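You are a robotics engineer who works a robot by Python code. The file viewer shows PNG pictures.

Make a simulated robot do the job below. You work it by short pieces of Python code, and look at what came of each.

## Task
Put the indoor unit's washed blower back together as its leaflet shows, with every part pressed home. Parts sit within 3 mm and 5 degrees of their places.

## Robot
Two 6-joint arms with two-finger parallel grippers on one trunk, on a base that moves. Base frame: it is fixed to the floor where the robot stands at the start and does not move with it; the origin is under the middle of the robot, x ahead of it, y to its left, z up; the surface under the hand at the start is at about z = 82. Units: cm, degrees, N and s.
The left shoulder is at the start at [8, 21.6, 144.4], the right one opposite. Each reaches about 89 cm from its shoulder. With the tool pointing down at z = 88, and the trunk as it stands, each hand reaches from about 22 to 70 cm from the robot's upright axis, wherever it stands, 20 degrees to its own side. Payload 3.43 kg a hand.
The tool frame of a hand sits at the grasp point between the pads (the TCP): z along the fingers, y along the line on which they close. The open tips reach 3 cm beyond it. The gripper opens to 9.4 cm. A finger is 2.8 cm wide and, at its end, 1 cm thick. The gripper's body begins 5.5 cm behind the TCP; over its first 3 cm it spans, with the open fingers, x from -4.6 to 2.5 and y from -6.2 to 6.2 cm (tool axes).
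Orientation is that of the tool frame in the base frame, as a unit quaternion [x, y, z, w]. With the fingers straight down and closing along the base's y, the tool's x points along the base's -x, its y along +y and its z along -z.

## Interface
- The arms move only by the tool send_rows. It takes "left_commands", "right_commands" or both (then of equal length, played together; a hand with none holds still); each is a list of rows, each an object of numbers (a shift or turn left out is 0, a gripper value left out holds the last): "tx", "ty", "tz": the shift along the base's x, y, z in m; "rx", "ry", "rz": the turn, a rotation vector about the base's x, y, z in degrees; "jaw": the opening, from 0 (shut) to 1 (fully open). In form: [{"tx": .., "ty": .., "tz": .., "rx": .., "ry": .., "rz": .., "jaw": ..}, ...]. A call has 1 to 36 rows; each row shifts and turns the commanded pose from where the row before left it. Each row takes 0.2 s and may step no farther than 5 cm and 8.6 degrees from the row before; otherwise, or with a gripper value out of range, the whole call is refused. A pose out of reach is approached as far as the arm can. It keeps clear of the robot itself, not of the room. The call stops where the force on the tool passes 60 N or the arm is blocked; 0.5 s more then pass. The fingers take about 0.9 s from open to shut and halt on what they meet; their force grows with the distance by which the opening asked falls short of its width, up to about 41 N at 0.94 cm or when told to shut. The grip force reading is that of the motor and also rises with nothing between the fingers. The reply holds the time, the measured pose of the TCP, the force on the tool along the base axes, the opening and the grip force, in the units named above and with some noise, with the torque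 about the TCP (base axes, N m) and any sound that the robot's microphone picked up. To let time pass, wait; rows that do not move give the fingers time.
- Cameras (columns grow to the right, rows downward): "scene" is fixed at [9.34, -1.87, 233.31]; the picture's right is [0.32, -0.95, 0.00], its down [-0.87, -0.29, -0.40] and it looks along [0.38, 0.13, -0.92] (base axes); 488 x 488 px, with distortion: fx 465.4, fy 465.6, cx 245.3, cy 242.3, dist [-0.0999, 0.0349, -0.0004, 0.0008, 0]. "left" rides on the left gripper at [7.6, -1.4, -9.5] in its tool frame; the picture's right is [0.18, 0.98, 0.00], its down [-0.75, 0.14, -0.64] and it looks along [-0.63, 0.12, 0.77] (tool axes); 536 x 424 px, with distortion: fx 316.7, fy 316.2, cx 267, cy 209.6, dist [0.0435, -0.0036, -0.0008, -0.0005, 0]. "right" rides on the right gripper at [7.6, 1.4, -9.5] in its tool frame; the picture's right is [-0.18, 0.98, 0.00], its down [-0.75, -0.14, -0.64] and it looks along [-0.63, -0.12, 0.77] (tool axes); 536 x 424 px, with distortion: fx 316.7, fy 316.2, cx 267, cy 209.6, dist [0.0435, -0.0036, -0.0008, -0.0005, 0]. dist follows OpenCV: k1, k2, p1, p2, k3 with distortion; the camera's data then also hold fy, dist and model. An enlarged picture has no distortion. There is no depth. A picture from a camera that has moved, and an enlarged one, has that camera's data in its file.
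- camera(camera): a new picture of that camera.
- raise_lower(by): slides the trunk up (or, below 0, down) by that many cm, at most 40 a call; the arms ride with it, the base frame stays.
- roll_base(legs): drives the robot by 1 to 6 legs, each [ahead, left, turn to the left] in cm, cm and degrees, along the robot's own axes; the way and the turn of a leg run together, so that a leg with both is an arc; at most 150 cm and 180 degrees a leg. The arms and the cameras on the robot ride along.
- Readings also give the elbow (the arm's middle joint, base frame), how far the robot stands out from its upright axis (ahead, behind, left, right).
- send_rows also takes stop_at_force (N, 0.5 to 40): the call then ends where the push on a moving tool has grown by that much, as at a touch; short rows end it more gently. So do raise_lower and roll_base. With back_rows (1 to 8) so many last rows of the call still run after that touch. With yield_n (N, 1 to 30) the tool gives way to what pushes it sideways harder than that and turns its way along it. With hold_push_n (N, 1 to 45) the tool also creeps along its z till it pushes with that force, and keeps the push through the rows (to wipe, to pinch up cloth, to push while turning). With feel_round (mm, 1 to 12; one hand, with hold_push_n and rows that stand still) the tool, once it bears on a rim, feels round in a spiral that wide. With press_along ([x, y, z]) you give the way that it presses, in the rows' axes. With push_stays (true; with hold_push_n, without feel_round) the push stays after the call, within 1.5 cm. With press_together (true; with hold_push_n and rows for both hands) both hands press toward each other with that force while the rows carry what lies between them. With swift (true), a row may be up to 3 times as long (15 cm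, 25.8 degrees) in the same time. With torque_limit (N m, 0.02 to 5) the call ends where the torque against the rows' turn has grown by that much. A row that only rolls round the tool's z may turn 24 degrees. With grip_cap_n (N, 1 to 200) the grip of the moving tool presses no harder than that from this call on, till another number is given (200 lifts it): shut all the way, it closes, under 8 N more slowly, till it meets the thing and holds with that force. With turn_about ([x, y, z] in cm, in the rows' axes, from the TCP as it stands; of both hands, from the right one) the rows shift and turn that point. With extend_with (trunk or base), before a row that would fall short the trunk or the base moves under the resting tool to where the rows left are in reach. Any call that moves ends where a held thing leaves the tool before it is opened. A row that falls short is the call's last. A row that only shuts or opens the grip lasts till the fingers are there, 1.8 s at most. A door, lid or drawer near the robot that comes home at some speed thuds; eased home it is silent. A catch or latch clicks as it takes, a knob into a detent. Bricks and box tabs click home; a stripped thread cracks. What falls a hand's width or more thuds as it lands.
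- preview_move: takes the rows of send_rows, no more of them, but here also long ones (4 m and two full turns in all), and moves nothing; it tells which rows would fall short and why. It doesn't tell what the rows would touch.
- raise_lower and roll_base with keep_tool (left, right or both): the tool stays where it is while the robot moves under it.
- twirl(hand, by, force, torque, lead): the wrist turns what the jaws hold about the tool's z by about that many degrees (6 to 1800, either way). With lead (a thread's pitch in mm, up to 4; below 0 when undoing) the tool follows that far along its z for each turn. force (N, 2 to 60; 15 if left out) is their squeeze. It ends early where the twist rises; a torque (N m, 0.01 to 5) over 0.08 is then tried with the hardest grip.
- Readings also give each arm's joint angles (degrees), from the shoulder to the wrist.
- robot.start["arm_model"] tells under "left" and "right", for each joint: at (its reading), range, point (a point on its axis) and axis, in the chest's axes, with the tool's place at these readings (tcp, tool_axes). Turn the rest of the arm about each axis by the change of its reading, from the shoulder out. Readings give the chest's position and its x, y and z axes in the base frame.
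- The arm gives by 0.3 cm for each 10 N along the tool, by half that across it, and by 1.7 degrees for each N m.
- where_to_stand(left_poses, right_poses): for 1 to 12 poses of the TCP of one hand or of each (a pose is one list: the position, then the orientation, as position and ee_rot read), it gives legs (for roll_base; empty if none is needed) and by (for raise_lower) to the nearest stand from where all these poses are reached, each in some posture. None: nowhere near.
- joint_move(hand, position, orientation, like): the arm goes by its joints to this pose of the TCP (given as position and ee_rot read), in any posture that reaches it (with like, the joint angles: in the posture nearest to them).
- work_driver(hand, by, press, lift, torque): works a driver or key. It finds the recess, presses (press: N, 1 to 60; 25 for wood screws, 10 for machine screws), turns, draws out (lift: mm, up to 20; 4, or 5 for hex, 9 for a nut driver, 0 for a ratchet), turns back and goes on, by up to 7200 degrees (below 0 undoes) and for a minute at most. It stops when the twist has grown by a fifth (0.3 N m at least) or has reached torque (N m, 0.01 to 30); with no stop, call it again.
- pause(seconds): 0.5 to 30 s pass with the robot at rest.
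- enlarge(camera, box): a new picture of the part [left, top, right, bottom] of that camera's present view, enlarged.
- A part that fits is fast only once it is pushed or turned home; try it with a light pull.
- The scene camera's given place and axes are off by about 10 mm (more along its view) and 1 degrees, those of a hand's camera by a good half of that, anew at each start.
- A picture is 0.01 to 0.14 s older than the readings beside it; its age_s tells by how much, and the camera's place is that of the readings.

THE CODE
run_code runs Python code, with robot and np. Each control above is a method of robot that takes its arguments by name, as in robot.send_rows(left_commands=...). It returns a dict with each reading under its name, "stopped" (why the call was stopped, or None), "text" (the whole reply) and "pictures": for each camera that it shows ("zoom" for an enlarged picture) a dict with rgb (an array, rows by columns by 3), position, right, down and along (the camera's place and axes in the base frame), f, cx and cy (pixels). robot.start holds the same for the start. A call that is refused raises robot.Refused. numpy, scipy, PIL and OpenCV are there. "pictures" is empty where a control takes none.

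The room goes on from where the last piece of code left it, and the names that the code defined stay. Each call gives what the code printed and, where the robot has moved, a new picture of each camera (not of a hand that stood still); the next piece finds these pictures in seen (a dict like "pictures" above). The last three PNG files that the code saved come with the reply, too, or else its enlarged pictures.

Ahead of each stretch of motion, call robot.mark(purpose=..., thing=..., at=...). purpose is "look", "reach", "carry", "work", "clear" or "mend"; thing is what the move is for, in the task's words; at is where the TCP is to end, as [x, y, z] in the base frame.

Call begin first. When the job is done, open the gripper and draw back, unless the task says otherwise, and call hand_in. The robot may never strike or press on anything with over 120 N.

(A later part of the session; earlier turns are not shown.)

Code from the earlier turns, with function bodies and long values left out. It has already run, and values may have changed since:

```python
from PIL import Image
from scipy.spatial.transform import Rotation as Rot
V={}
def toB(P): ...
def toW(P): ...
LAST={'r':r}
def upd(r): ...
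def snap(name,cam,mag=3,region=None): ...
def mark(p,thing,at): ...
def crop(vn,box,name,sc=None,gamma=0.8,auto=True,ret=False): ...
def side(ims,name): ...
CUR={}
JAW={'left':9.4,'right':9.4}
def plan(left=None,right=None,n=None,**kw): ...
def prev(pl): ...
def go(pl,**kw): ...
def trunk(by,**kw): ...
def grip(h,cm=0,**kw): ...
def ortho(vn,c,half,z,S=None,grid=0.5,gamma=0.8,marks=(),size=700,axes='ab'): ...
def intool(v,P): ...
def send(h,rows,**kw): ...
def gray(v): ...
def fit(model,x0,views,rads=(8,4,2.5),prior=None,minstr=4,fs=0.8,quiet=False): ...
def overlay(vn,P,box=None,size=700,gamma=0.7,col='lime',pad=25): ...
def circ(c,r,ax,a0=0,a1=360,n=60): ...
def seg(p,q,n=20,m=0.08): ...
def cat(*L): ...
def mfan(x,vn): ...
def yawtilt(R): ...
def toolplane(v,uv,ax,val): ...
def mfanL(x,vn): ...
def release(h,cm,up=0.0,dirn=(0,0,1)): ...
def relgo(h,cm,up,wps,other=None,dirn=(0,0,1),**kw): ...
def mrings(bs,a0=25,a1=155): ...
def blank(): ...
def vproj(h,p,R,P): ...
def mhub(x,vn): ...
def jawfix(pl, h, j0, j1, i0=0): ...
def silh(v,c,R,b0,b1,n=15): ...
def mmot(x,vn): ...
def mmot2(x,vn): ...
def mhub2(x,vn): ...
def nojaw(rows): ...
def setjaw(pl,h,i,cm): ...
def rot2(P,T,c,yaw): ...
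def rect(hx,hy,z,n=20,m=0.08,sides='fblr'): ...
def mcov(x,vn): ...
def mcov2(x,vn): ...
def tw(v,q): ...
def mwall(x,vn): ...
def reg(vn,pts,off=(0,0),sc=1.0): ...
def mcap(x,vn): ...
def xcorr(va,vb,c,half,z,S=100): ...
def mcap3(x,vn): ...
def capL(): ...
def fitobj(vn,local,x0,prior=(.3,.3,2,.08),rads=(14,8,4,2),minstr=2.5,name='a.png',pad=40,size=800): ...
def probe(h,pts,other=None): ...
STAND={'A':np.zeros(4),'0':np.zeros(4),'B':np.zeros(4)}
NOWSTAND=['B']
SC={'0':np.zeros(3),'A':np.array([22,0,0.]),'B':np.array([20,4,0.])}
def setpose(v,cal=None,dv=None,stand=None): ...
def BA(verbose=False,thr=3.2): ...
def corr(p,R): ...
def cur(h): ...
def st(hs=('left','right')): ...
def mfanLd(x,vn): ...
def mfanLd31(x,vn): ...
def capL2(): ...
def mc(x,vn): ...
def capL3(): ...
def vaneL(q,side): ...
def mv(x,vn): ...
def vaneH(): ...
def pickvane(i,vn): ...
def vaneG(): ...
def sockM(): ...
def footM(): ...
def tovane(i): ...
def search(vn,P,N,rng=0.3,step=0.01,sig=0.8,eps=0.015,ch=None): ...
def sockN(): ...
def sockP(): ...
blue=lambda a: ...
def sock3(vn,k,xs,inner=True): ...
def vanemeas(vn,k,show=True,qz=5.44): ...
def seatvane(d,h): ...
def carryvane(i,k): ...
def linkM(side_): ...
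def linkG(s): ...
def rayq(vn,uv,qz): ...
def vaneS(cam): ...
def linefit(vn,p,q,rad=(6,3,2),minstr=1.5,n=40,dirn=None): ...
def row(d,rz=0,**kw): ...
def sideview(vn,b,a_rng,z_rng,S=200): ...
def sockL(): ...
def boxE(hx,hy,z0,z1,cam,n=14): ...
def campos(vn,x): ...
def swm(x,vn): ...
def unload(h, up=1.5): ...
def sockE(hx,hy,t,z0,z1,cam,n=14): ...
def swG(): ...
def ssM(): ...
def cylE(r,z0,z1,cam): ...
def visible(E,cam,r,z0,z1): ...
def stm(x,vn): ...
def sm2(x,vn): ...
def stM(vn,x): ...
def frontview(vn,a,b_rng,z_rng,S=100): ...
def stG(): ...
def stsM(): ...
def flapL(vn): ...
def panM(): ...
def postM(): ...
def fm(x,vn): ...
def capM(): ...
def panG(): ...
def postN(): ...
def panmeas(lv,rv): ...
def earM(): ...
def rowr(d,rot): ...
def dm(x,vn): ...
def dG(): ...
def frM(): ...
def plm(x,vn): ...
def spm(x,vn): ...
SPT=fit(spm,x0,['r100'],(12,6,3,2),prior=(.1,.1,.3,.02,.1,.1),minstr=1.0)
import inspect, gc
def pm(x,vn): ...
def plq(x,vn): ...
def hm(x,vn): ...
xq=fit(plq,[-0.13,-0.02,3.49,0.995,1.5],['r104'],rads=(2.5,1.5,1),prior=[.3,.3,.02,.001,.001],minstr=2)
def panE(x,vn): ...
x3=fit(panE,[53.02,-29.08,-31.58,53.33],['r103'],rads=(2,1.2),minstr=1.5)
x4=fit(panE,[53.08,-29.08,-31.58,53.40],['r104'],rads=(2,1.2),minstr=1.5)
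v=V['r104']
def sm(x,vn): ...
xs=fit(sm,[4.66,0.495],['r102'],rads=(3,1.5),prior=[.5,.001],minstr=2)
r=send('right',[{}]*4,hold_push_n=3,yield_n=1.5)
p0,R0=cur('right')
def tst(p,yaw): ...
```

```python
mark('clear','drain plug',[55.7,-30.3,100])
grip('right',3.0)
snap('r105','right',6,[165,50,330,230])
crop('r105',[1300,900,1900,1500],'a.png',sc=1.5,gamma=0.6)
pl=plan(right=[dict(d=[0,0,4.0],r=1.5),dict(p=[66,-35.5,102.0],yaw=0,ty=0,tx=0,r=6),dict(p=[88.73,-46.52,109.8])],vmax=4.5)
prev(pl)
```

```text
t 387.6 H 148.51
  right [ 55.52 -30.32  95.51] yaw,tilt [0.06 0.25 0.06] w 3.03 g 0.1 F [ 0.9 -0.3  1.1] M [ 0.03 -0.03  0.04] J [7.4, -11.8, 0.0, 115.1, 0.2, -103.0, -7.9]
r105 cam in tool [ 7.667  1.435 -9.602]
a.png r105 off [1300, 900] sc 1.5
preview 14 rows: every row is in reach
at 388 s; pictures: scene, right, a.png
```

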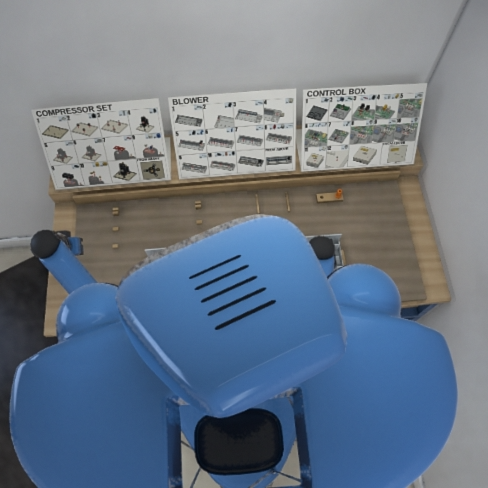

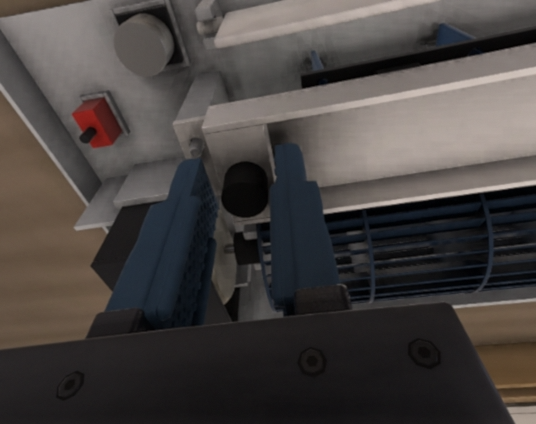

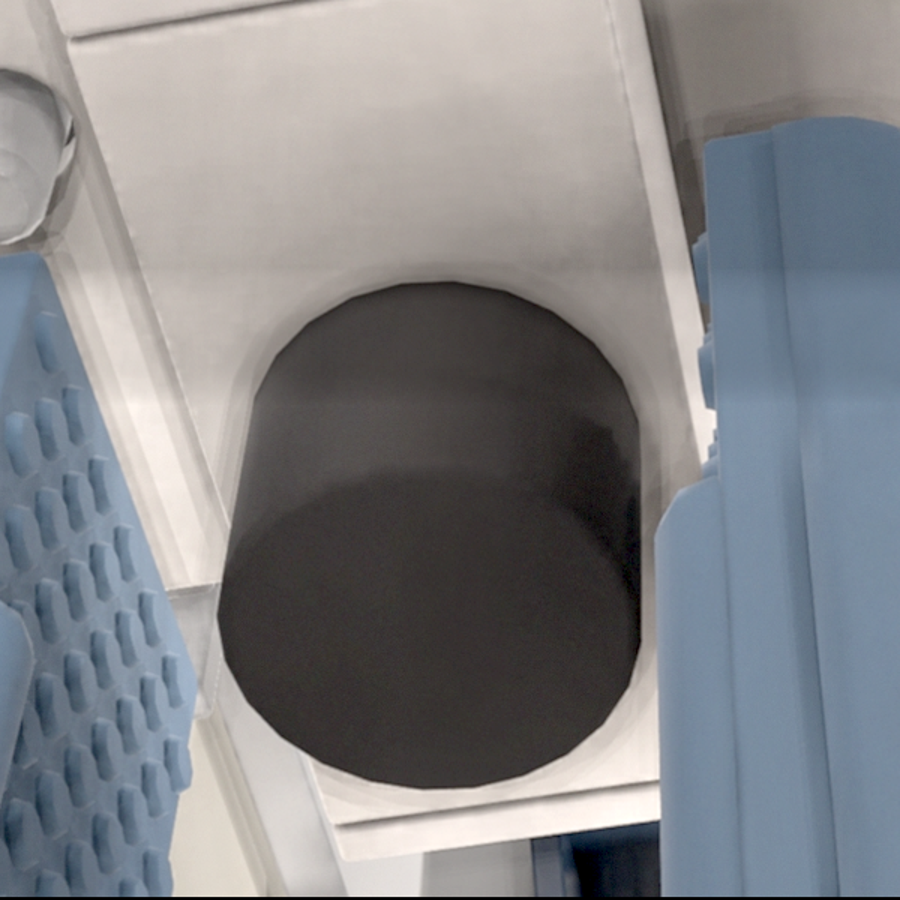

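```python
v=V['r105']; setpose(v)
x0=[55.85,-30.33,93.65,92.15]
def plg(x,vn):
    c=campos(vn,[x0[0],x0[1],0]); t=np.degrees(np.arctan2(c[1],c[0]))
    P,T=cat(circ([0,0,x[2]+1.5],0.995,'z',t+100,t+260,n=30),circ([0,0,x[2]],0.995,'z',t-75,t+75,n=30)); return P+[x[0],x[1],0],T
xg=fit(plg,[55.85,-30.33,92.15],['r105'],rads=(8,4,2),prior=[.3,.3,.3],minstr=2)
overlay('r105',plg(xg,'r105')[0],pad=40).save('a.png')
pl=plan(right=[dict(d=[0,0,4.0],r=1.5),dict(p=[66,-35.5,102.0],yaw=0,ty=0,tx=0,r=6),dict(p=[88.73,-46.52,109.8])],vmax=4.5)
# how low can the tool go over the spout at this trunk height
p0,R0=cur('right')
for z in (109.8,108.5,107.5,106.5):
    d=np.array([88.73,-46.52,z])-p0
    print(z,robot.preview_move(right_commands=[row([0,0,4]),row(d-[0,0,4])])['text'][:150])
```

```text
fit [ 55.797 -30.331  92.218] n {'r105': 60} med 0.15
109.8 every row is in reach
108.5 every row is in reach
107.5 every row is in reach
106.5 every row is in reach
at 388 s; pictures: scene, a.png
```

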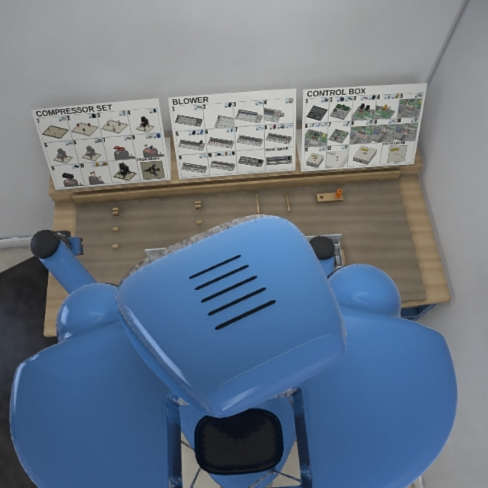

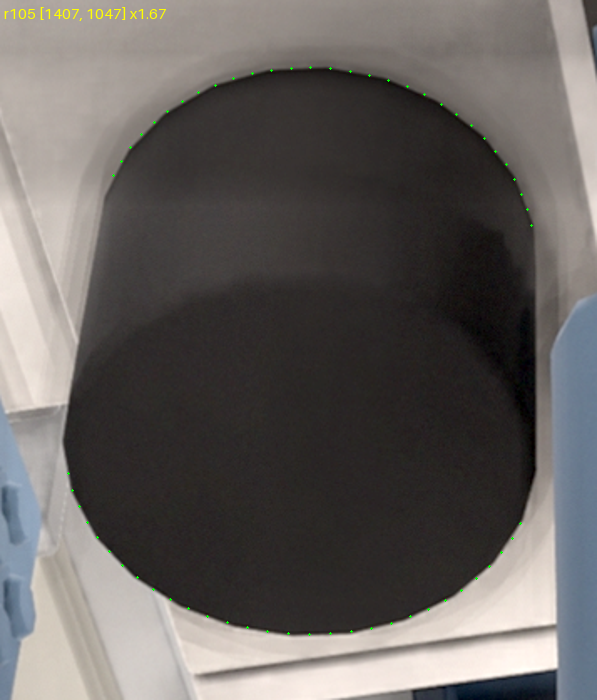

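```python
for z in (106,105,104,103):
    d=np.array([88.73,-46.52,z])-p0
    print(z,robot.preview_move(right_commands=[row([0,0,4]),row(d-[0,0,4])])['text'][:150])
pl=plan(right=[dict(d=[0,0,4.0],r=1.5),dict(p=[66,-35.5,102.0],yaw=0,ty=0,tx=0,r=6),dict(p=[88.6,-46.52,109.0])],vmax=4.5)
r=prev(pl)
if 'short' not in r['text']:
    mark('reach','drain spout',[88.73,-46.52,88.8])
    go(pl)
    snap('r106','right',3)
    v=V['r106']; crop('r106',[0,0,v['rgb'].shape[1],v['rgb'].shape[0]],'a.png',sc=0.7)
```

```text
106 every row is in reach
105 every row is in reach
104 every row is in reach
103 right hand would fall short: row 2 (row 2: the arm is stretched; short by 0.6 cm and 0.0 degrees; the last pose is in reach with the trunk moved by -5
preview 14 rows: every row is in reach
t 390.8 H 148.51
  right [ 89.   -46.68 108.92] yaw,tilt [-0.06  0.05  0.22] w 3.03 g 0.1 F [-0.7 -0.7  1.5] M [-0.01 -0.   -0.01] J [17.9, 57.5, 0.0, 34.3, 0.3, -91.9, -18.4]
r106 cam in tool [ 7.653  1.436 -9.521]
a.png r106 off [0, 0] sc 0.7
at 391 s; pictures: scene, right, a.png
```

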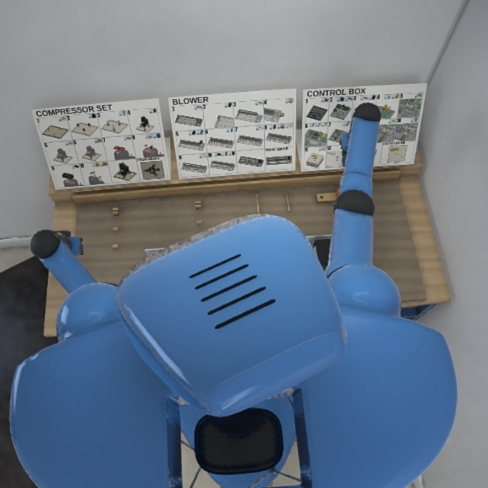

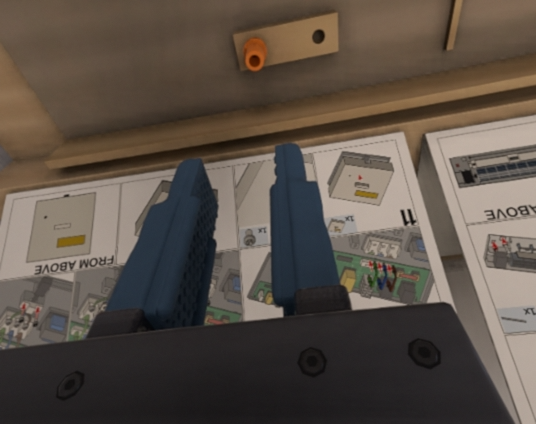

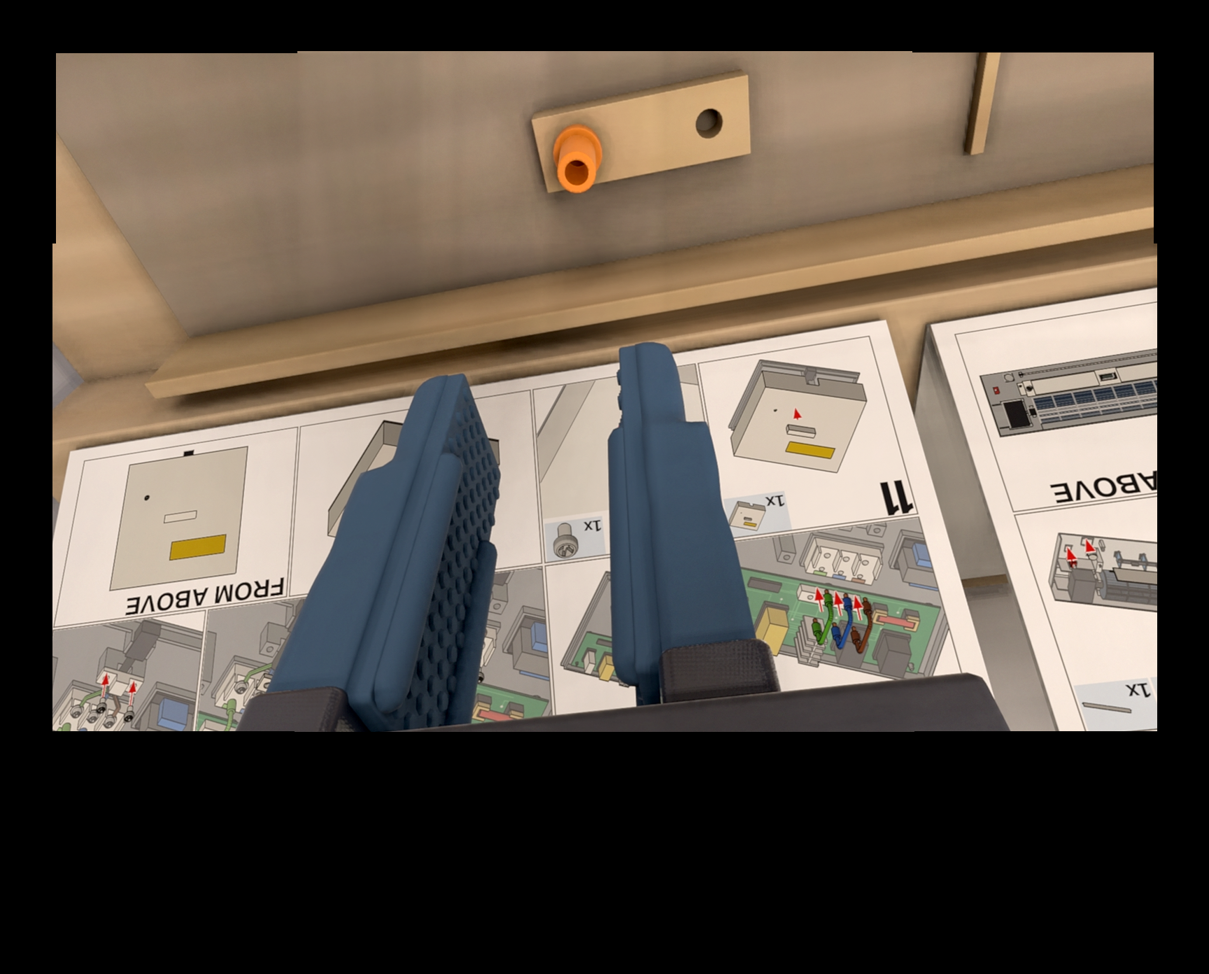

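```python
trunk(-16.2)
snap('r107','right',6,[165,30,330,230]); v=V['r107']; setpose(v)
print('tool',toB(v['Tp']), yawtilt(Rot.from_matrix(v['TR'])))
x0=list(SPT)
xs=fit(spm,x0,['r107'],rads=(14,8,4,2),prior=[.3,.3,.1,.1,.002,.002],minstr=2.5)
overlay('r107',spm(xs,'r107')[0],pad=60,size=800).save('a.png')
print(intool(v,toW([xs[0],xs[1],xs[2]])))
```

```text
t 393.4 H 132.46
  left [65.87 40.93 90.49] yaw,tilt [-0.25 20.03 -0.59] w 1.79 g 0.1 F [ 0.1 -0.3  0.9] M [ 0.   -0.01 -0.03] J [38.9, 9.7, 0.0, 109.6, 12.9, -103.4, -33.8]
  right [ 88.98 -46.48  93.  ] yaw,tilt [-0.06  0.16  0.2 ] w 3.03 g 0.1 F [-0.2 -1.1  0.2] M [-0.01  0.02 -0.01] J [17.8, 57.3, 0.0, 34.7, 0.3, -92.0, -18.3]
r107 cam in tool [ 7.614  1.355 -9.267]
tool [ 88.972 -46.492  92.954] (0.02083926245253426, 0.11684972133949995, 0.28009880727362113)
fit [ 88.891 -46.409  88.269  84.687   0.802   1.092] n {'r107': 93} med 0.11
[0.09  0.06  4.685]
at 393 s; pictures: scene, right, left, a.png
```

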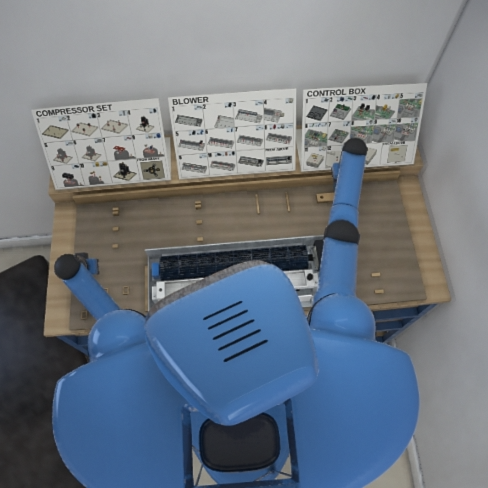

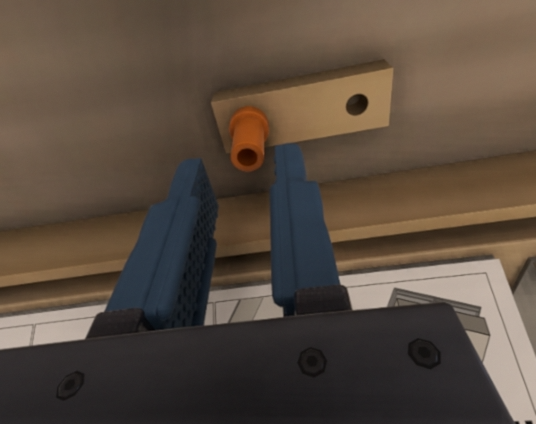

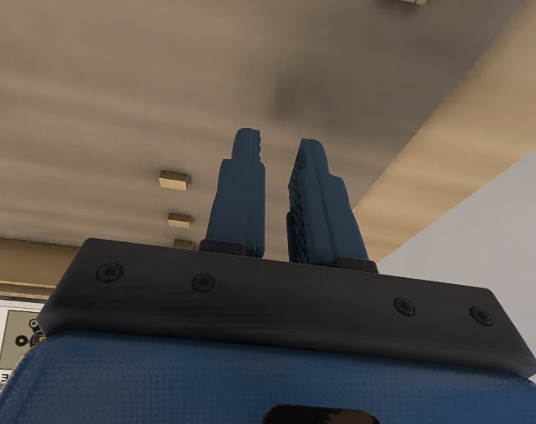

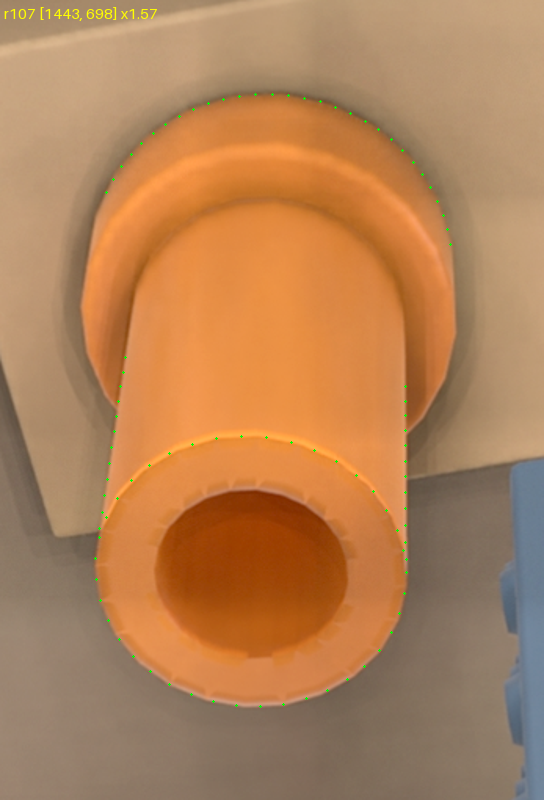

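```python
uv=np.array([272,146])/1.57+[1443,698]
for qz in (7.3,7.4,7.5,7.6,7.7):
    q=rayq('r107',uv,qz); print(qz,np.hypot(q[0]-0.09,q[1]-0.06).round(3))
pl=plan(right=[dict(d=[-0.08,0.07,-1.3],r=0.5),dict(d=[0,0,-2.5])],n=5)
r=prev(pl)
if 'short' not in r['text']:
    r=go(pl,stop_at_force=8)
    if r['stopped'] is None:
        snap('r108','right',6,[165,50,330,230]); v=V['r108']; setpose(v)
        print('tool',toB(v['Tp']), yawtilt(Rot.from_matrix(v['TR'])))
        x0=list(xs)
        xs2=fit(spm,x0,['r108'],rads=(14,8,4,2),prior=[.3,.3,.1,.1,.002,.002],minstr=2.5)
        overlay('r108',spm(xs2,'r108')[0],pad=60,size=800).save('a.png')
        print(intool(v,toW([xs2[0],xs2[1],xs2[2]])),intool(v,toW([xs2[0],xs2[1],xs2[3]])))
```

```text
7.3 1.194
7.4 1.151
7.5 1.109
7.6 1.066
7.7 1.023
preview 5 rows: every row is in reach
t 395.3 H 132.45
  right [ 88.91 -46.76  89.01] yaw,tilt [-0.06  0.16  0.2 ] w 3.03 g 0.1 F [ 0.  -0.7 -0.5] M [-0.    0.01 -0.02] J [17.8, 61.1, 0.0, 20.0, 0.3, -81.2, -18.4]
r108 cam in tool [ 7.567  1.631 -9.506]
tool [ 88.91  -46.711  89.011] (0.08380276382975646, 0.06974308799756765, 0.2614787620733173)
fit [ 88.188 -46.296  89.005  85.968   0.802   1.092] n {'r108': 24} med 0.56
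[0.721 0.417 0.006] [0.725 0.403 3.044]
at 395 s; pictures: scene, right, a.png
```

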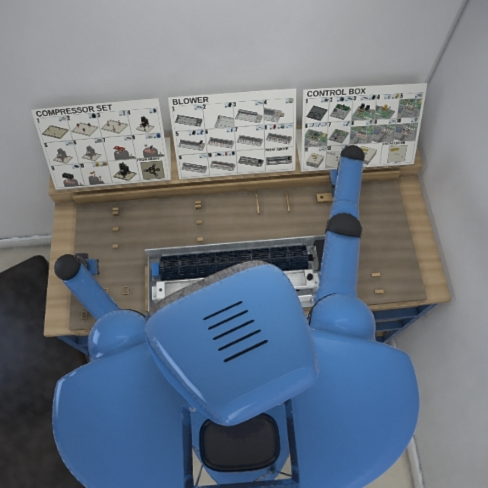

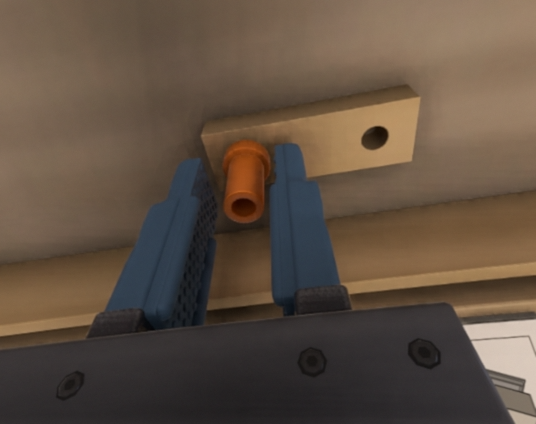

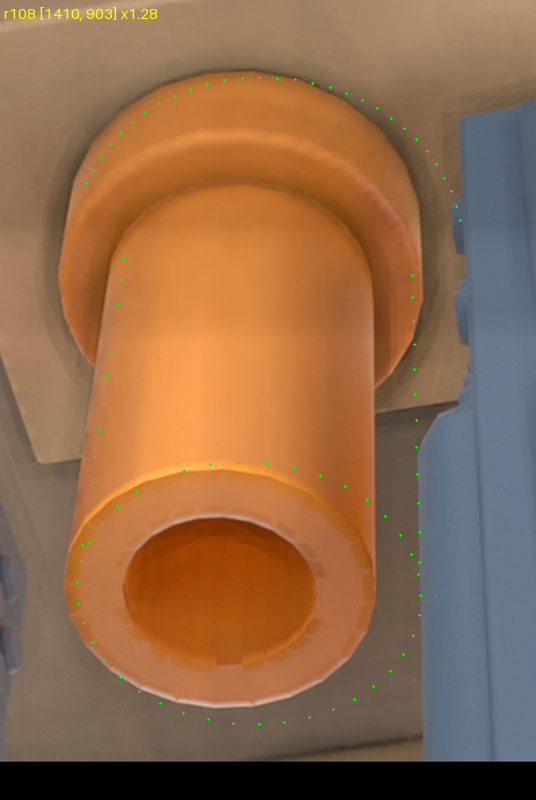

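```python
x0=[88.85,-46.6,88.25,84.67,0.802,1.092]
xs2=fit(spm,x0,['r108'],rads=(10,5,2),prior=[.3,.3,.03,.03,.002,.002],minstr=2.5)
xs2=fit(spm,xs2,['r108'],rads=(2,1.5),prior=[.3,.3,.2,.2,.002,.002],minstr=2.5)
overlay('r108',spm(xs2,'r108')[0],pad=60,size=800).save('a.png')
print(intool(v,toW([xs2[0],xs2[1],xs2[2]])),intool(v,toW([xs2[0],xs2[1],xs2[3]])))
```

```text
fit [ 88.792 -46.617  88.178  84.667   0.794   1.092] n {'r108': 90} med 0.12
fit [ 88.799 -46.619  88.17   84.652   0.794   1.092] n {'r108': 90} med 0.12
[0.112 0.089 0.841] [0.116 0.073 4.359]
at 395 s; pictures: a.png
```

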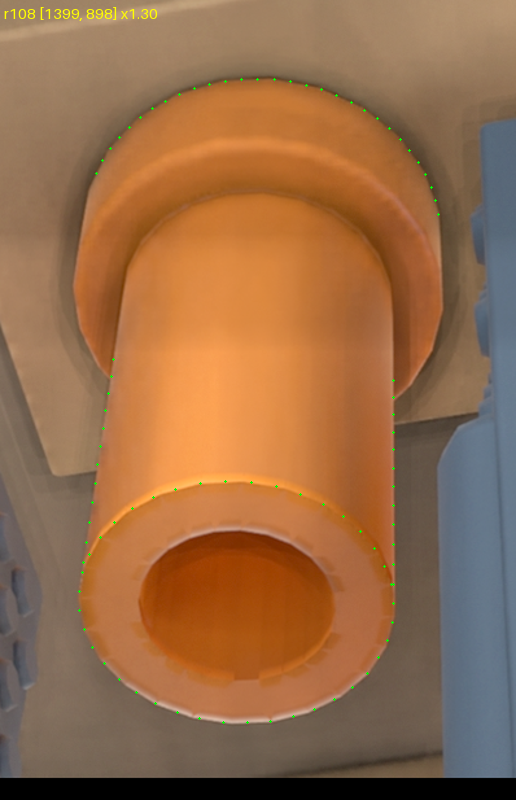

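```python
r=send('right',[row([-0.08,0.09,0]),dict(jaw=0.0)]); JAW['right']=0
snap('r109','right',6,[165,50,330,230]); v=V['r109']; setpose(v)
print('tool',toB(v['Tp']), yawtilt(Rot.from_matrix(v['TR'])))
def spq(x,vn):
    """x: top centre (qx,qy,qz), dx,dy of the flange underside against the top"""
    v=V[vn]; L=3.52
    t1=np.radians(np.linspace(-85,35,36)); t2=np.radians(np.linspace(130,390,50))
    q=np.concatenate([np.stack([x[0]+x[3]+1.092*np.cos(t1),x[1]+x[4]+1.092*np.sin(t1),np.full_like(t1,x[2]+L)],1),np.stack([x[0]+0.794*np.cos(t2),x[1]+0.794*np.sin(t2),np.full_like(t2,x[2])],1)])
    t=np.r_[t1,t2]; T=np.stack([-np.sin(t),np.cos(t),0*t],1)
    return tw(v,q),toB(T@v['TR'].T)
xq=fit(spq,[0.04,-0.02,0.84,0,0],['r109'],rads=(6,3,1.5),prior=[.3,.3,.1,.1,.1],minstr=2)
overlay('r109',spq(xq,'r109')[0],pad=60,size=800).save('a.png')
```

```text
t 396.2 H 132.46
  right [ 88.87 -46.49  88.95] yaw,tilt [-0.06  0.16  0.2 ] w 1.45 g 40.8 F [0.6 0.1 0.2] M [-0.01  0.   -0.01] J [17.7, 60.5, 0.0, 21.1, 0.3, -81.6, -18.3]
r109 cam in tool [ 7.672  1.447 -9.346]
tool [ 88.857 -46.48   88.919] (0.08348010459483339, 0.09012691227366844, 0.2852843388548685)
fit [ 0.064 -0.069  0.71  -0.056  0.044] n {'r109': 52} med 0.26
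at 396 s; pictures: scene, right, a.png
```

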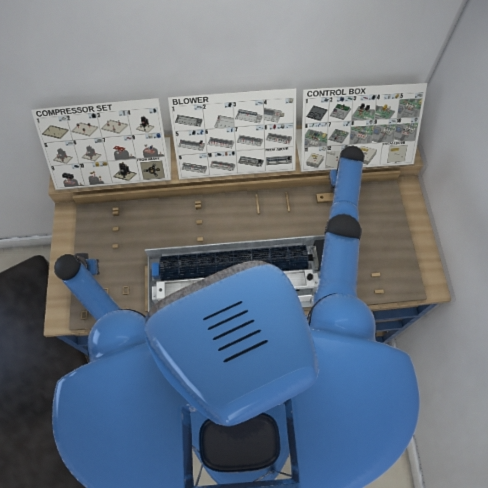

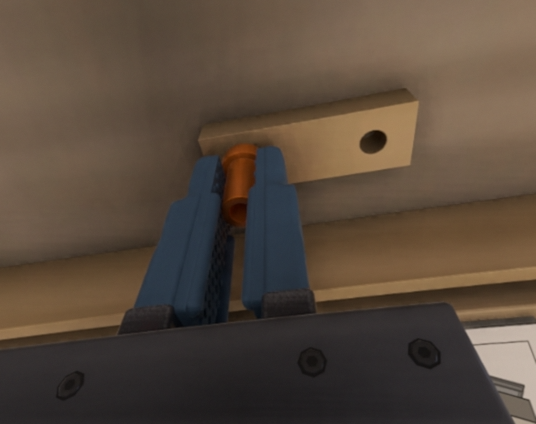

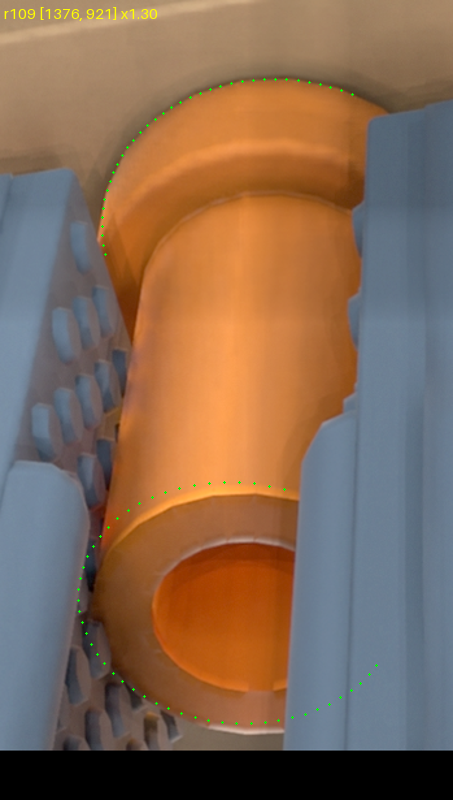

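```python
mark('carry','drain spout',[55.8,17.25,96.5])
r=send('right',[row([0,0,0.5]),row([0,0,0.8]),row([0,0,0.7])],stop_at_force=12)
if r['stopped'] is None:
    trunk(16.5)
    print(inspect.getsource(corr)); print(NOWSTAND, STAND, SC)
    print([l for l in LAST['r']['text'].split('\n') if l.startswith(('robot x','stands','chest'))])
```

```text
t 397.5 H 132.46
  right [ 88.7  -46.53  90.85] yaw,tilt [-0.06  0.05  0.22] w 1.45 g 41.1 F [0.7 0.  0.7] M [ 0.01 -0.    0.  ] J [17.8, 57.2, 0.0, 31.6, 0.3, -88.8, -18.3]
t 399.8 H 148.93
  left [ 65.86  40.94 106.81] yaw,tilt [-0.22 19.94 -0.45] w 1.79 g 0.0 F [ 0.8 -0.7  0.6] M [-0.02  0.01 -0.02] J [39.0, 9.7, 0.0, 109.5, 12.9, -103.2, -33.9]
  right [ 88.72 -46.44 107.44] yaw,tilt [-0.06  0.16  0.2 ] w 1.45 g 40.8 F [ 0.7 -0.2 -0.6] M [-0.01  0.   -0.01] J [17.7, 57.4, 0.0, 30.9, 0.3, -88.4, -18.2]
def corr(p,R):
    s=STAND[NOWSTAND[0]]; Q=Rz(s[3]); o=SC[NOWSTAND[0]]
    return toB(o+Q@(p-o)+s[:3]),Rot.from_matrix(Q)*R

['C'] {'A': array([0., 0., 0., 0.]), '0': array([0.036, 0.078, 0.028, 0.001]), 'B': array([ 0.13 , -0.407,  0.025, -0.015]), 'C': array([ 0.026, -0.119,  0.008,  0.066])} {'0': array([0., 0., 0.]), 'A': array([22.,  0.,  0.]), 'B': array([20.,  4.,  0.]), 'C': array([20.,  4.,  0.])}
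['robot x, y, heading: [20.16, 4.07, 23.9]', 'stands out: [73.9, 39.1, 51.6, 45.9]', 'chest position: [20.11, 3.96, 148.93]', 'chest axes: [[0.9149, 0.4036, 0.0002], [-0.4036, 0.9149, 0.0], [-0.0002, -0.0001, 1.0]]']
at 400 s; pictures: scene, right, left
```

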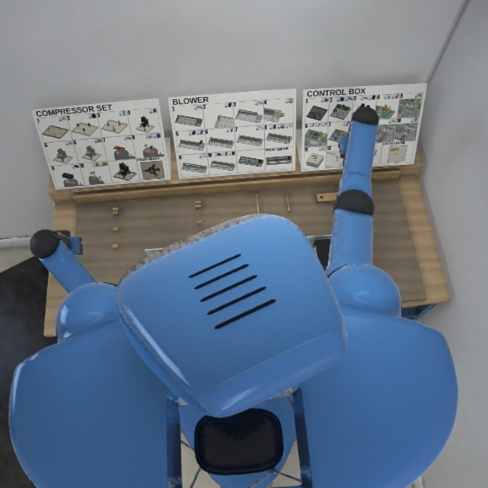

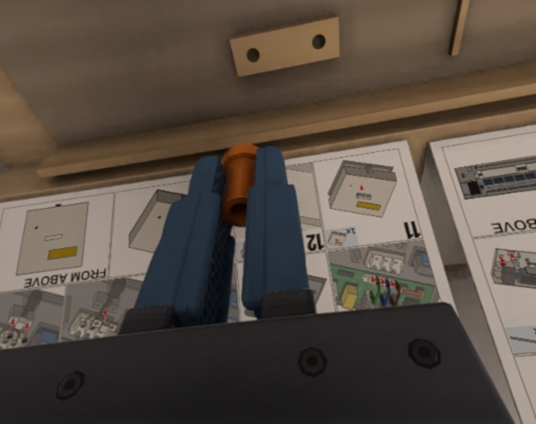

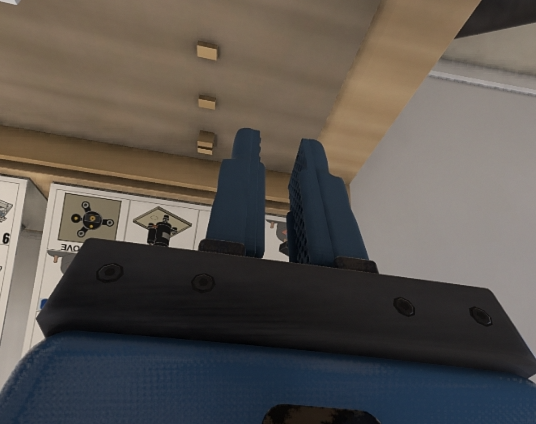

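```python
z=robot.enlarge(camera='scene',box=[168,85,302,185])
im=Image.fromarray(z['pictures']['zoom']['rgb']); print(im.size); im.resize((im.width*2,im.height*2),Image.BICUBIC).save('a.png')
z=robot.enlarge(camera='scene',box=[232,145,298,178])
im=Image.fromarray(z['pictures']['zoom']['rgb']); print(im.size); im.resize((im.width*2,im.height*2),Image.BICUBIC).save('b.png')
pl=plan(right=[dict(p=[55.8,11.25,99.2],yaw=0,ty=0,tx=0,r=1),dict(d=[0,0,-3])],vmax=4.5); r=prev(pl)
```

```text
(488, 488)
(488, 488)
preview 20 rows: every row is in reach
at 400 s; pictures: scene, a.png, b.png
```

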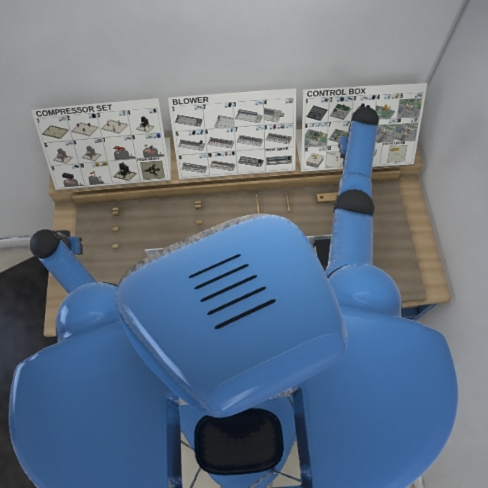

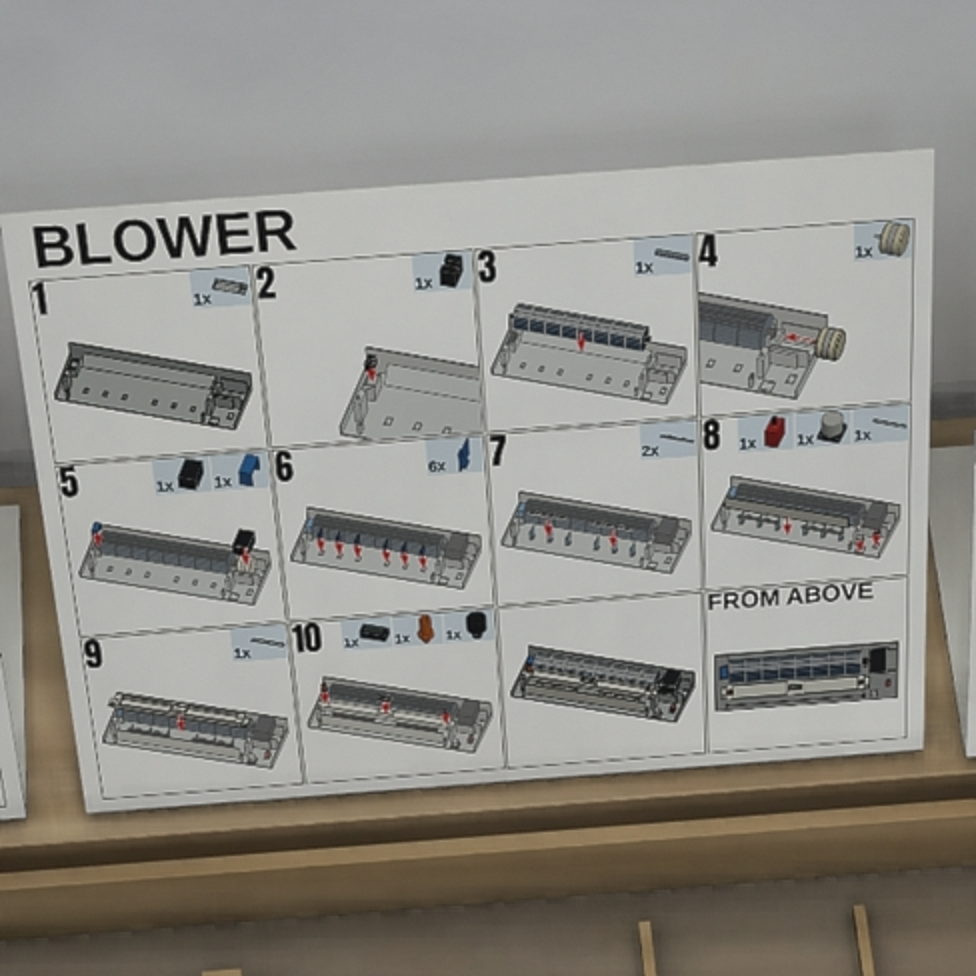

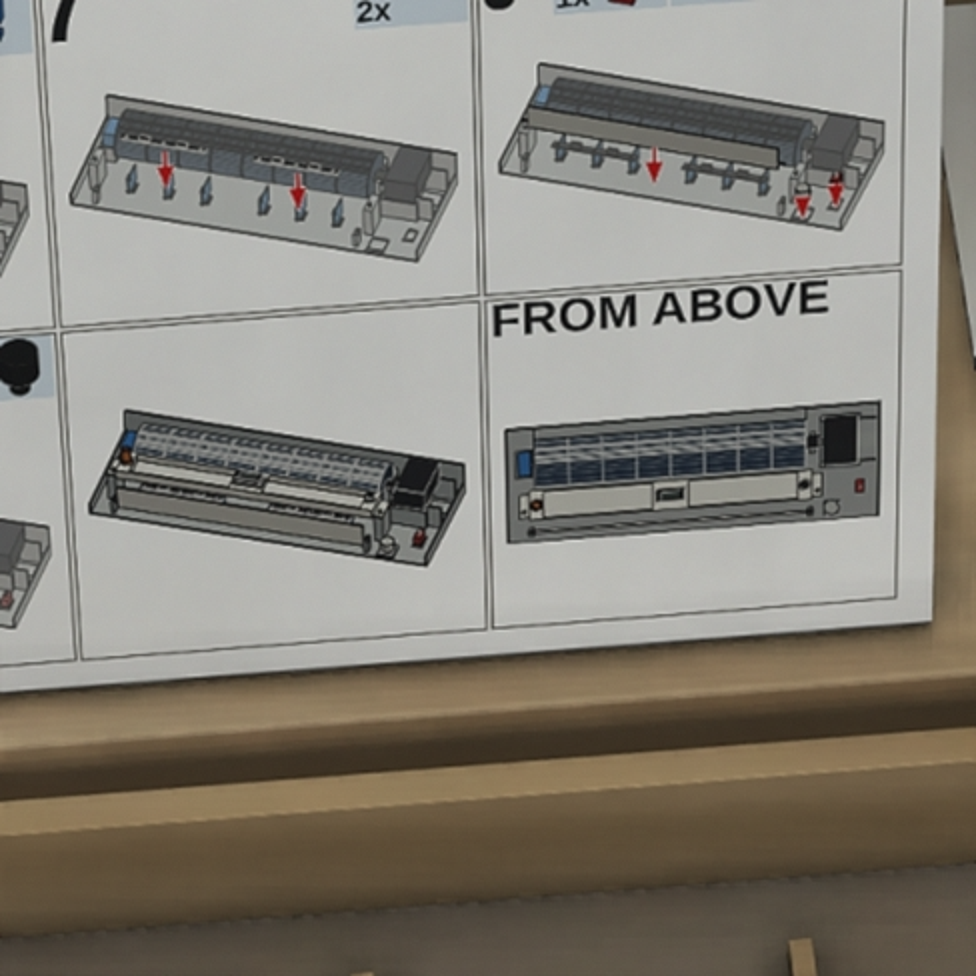

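```python
mark('carry','drain spout',[55.8,17.25,96.5])
r=upd(robot.roll_base(legs=[[0,6,0]])); CUR.clear(); st()
print([l for l in LAST['r']['text'].split('\n') if l.startswith(('robot x','stands','chest'))])
pl=plan(right=[dict(p=[56.6,15.6,100.6],yaw=0,ty=0,tx=0,r=1.8),dict(p=[55.85,17.2,99.3])],vmax=4.7); r=prev(pl)
```

```text
t 401.4 H 148.89
  left [ 65.9   47.61 106.62] yaw,tilt [-0.15 19.89 -0.66] w 1.79 g 0.1 F [-0.8  0.8  0.5] M [-0.03  0.01 -0.01] J [39.0, 9.8, 0.0, 109.6, 13.0, -103.4, -33.8]
  right [ 88.89 -39.85 107.67] yaw,tilt [ 0.19 -0.05 -0.22] w 1.45 g 41.1 F [-0.1  0.4 -0.4] M [-0.06  0.03  0.02] J [17.6, 57.2, 0.0, 31.8, 0.0, -88.9, -18.1]
['robot x, y, heading: [17.41, 9.78, 24.1]', 'stands out: [73.9, 39.1, 52.2, 45.3]', 'chest position: [17.5, 10.08, 148.89]', 'chest axes: [[0.914, 0.4058, -0.0002], [-0.4058, 0.914, -0.0049], [-0.0018, 0.0046, 1.0]]']
preview 19 rows: every row is in reach
at 401 s; pictures: scene, right, left
```

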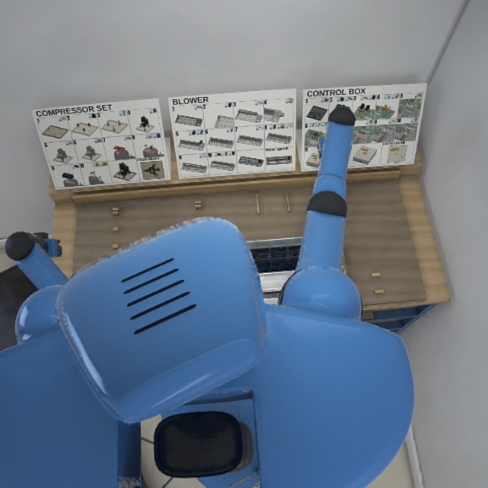

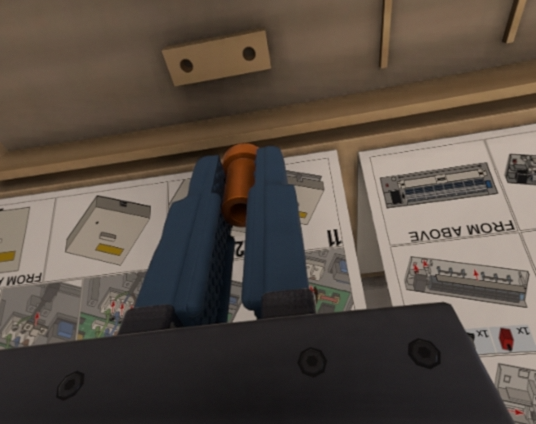

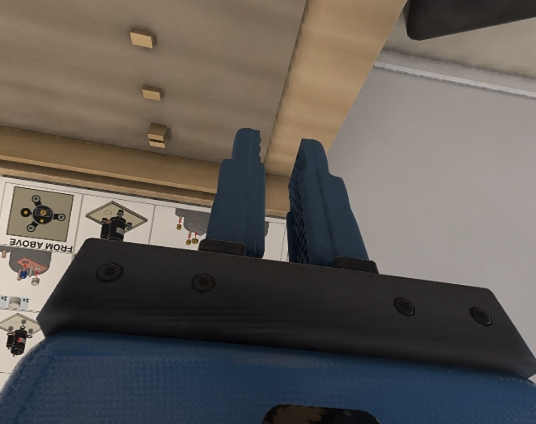

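```python
pl=plan(right=[dict(p=[56.7,15.8,100.6],yaw=0,ty=0,tx=0.4,r=1.8),dict(p=[55.95,17.4,99.4])],vmax=4.7); r=prev(pl)
if 'short' not in r['text']:
    go(pl)
    print([l for l in LAST['r']['text'].split('\n') if l.startswith(('robot x','stands','chest'))])
    for k in ['r99','r100','r101','r102','r106','r107']: V.pop(k,None)
    gc.collect()
    snap('r110','right',6,[150,30,350,240]); v=V['r110']; setpose(v)
    print('tool',toB(v['Tp']), yawtilt(Rot.from_matrix(v['TR'])))
    ortho('r110',(55.3,17.3),3.5,92.15).save('b.png')
```

```text
preview 19 rows: every row is in reach
t 405.7 H 148.89
  right [55.84 17.   99.24] yaw,tilt [0.19 0.34 0.51] w 1.45 g 40.4 F [ 0.1 -0.3  0.9] M [0.   0.   0.02] J [-53.5, 18.2, 0.0, 86.0, 0.0, -103.6, 53.1]
['robot x, y, heading: [17.4, 9.78, 24.1]', 'stands out: [47.9, 39.1, 51.6, 36.3]', 'chest position: [17.66, 9.51, 148.89]', 'chest axes: [[0.914, 0.4058, -0.0003], [-0.4058, 0.914, -0.0001], [0.0002, 0.0002, 1.0]]']
r110 cam in tool [ 7.676  1.464 -9.534]
tool [55.824 17.01  99.249] (0.23990086405770247, 0.34303019666150036, 0.5142779205568304)
at 406 s; pictures: scene, right, left, b.png
```

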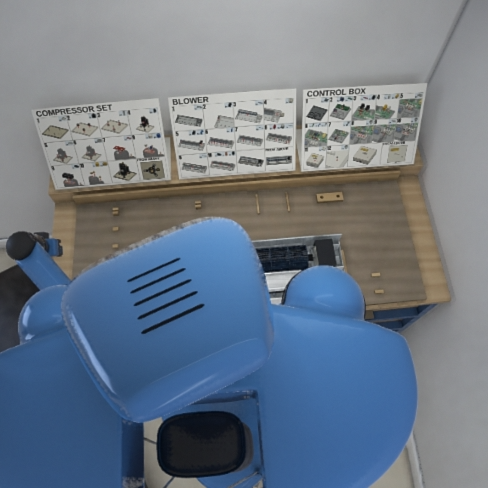

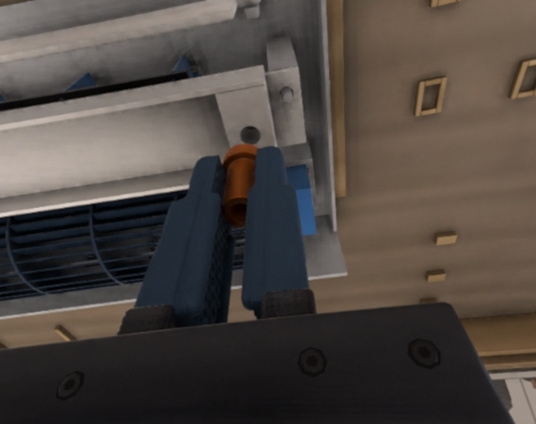

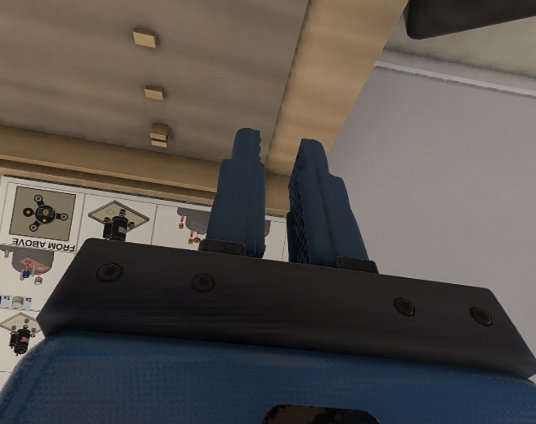

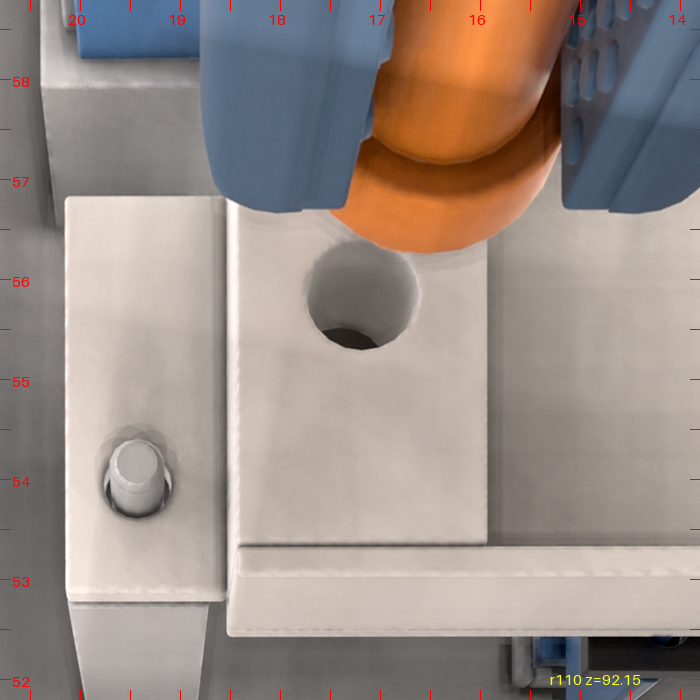

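```python
def hm(x,vn):
    return circ([x[0],x[1],92.15],x[2],'z',20,340,n=60)
xh=fit(hm,[55.84,17.18,0.55],['r110'],rads=(6,3,2),prior=[.3,.3,.1],minstr=2)
def spq(x,vn):
    """x: top centre (qx,qy,qz), dx,dy of the flange underside against the top"""
    v=V[vn]; L=3.52
    t1=np.radians(np.linspace(-75,35,36)); t2=np.radians(np.r_[np.linspace(165,225,16),np.linspace(290,375,20)]); t3=np.radians(np.linspace(-45,35,20))
    c=lambda x_,y_,z_,r,t:np.stack([x_+r*np.cos(t),y_+r*np.sin(t),np.full_like(t,z_)],1)
    q=np.concatenate([c(x[0]+x[3],x[1]+x[4],x[2]+L,1.092,t1),c(x[0],x[1],x[2],0.794,t2)])
    t=np.r_[t1,t2]; T=np.stack([-np.sin(t),np.cos(t),0*t],1)
    return tw(v,q),toB(T@v['TR'].T)
ims=[]
for k in ('r109','r110'):
    setpose(V[k])
    xq=fit(spq,[-0.05,-0.02,0.78,0.02,0],[k],rads=(3,2,1.2),prior=[.3,.3,.1,.1,.1],minstr=2)
    ims.append(overlay(k,np.concatenate([spq(xq,k)[0],hm(xh,0)[0]]) if k=='r110' else spq(xq,k)[0],pad=30,size=900))
side(ims,'a.png')
v=V['r110']; L=3.52
tipq=np.array([xq[0]+xq[3]*(L+1.2)/L,xq[1]+xq[4]*(L+1.2)/L,xq[2]+L+1.2]); print(tipq,'tip',tw(v,tipq),'hole',xh)
```

```text
fit [55.857 17.182  0.553] n {'r110': 59} med 0.16
fit [-0.007 -0.03   0.697  0.021  0.01 ] n {'r109': 64} med 0.19
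fit [-0.003 -0.02   0.676  0.017  0.003] n {'r110': 62} med 0.18
[ 0.02  -0.016  5.396] tip [55.836 17.043 93.853] hole [55.857 17.182  0.553]
at 406 s; pictures: a.png
```

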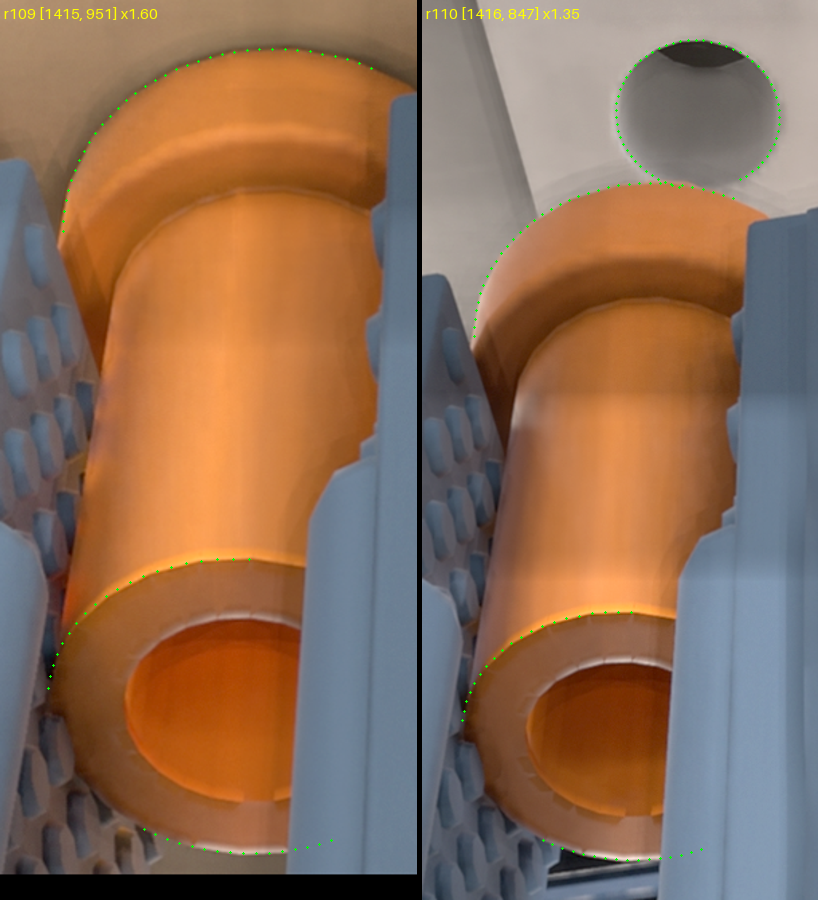

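```python
r=send('right',[row([0.02,0.08,-0.5]),row([0.01,0.05,-0.55]),row([0,0,-0.3]),{}])
snap('r111','right',6,[150,30,350,240]); v=V['r111']; setpose(v)
print('tool',toB(v['Tp']), yawtilt(Rot.from_matrix(v['TR'])))
def panE(x,vn):
    return cat(seg([x[0],14.5,92.15],[x[0],18.2,92.15],20),seg([53.6,x[1],92.15],[54.9,x[1],92.15],16),seg([53.6,x[2],92.15],[54.9,x[2],92.15],16),seg([x[3],16.1,92.15],[x[3],18.2,92.15],20))
x3=fit(panE,[53.03,18.42,15.93,53.34],['r110'],rads=(2,1.2),minstr=1.5)
x4=fit(panE,x3,['r111'],rads=(4,2,1.2),minstr=1.5)
d=x4-x3; hole=xh[:2]+[d[[0,3]].mean(),d[[1,2]].mean()]
print(d,'hole',hole,'tip',tw(v,tipq))
side([ortho('r111',(55.3,17.3),3.5,92.15,marks=[hole]),overlay('r111',panE(x4,0)[0],pad=60)],'b.png')
```

```text
t 406.6 H 148.89
  right [55.95 17.1  97.81] yaw,tilt [0.19 0.43 0.38] w 1.45 g 40.2 F [0.5 0.1 0.4] M [-0.02  0.02 -0.03] J [-53.6, 18.2, 0.0, 83.4, 0.0, -101.1, 53.1]
r111 cam in tool [ 7.686  1.485 -9.489]
tool [55.933 17.115 97.809] (0.1752764090843604, 0.3945784008140618, 0.36039182334411607)
fit [53.032 18.408 15.927 53.33 ] n {'r110': 72} med 0.04
fit [53.058 18.384 15.92  53.355] n {'r111': 71} med 0.03
[ 0.026 -0.024 -0.007  0.026] hole [55.882 17.166] tip [55.95  17.134 92.413]
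at 407 s; pictures: scene, right, b.png
```

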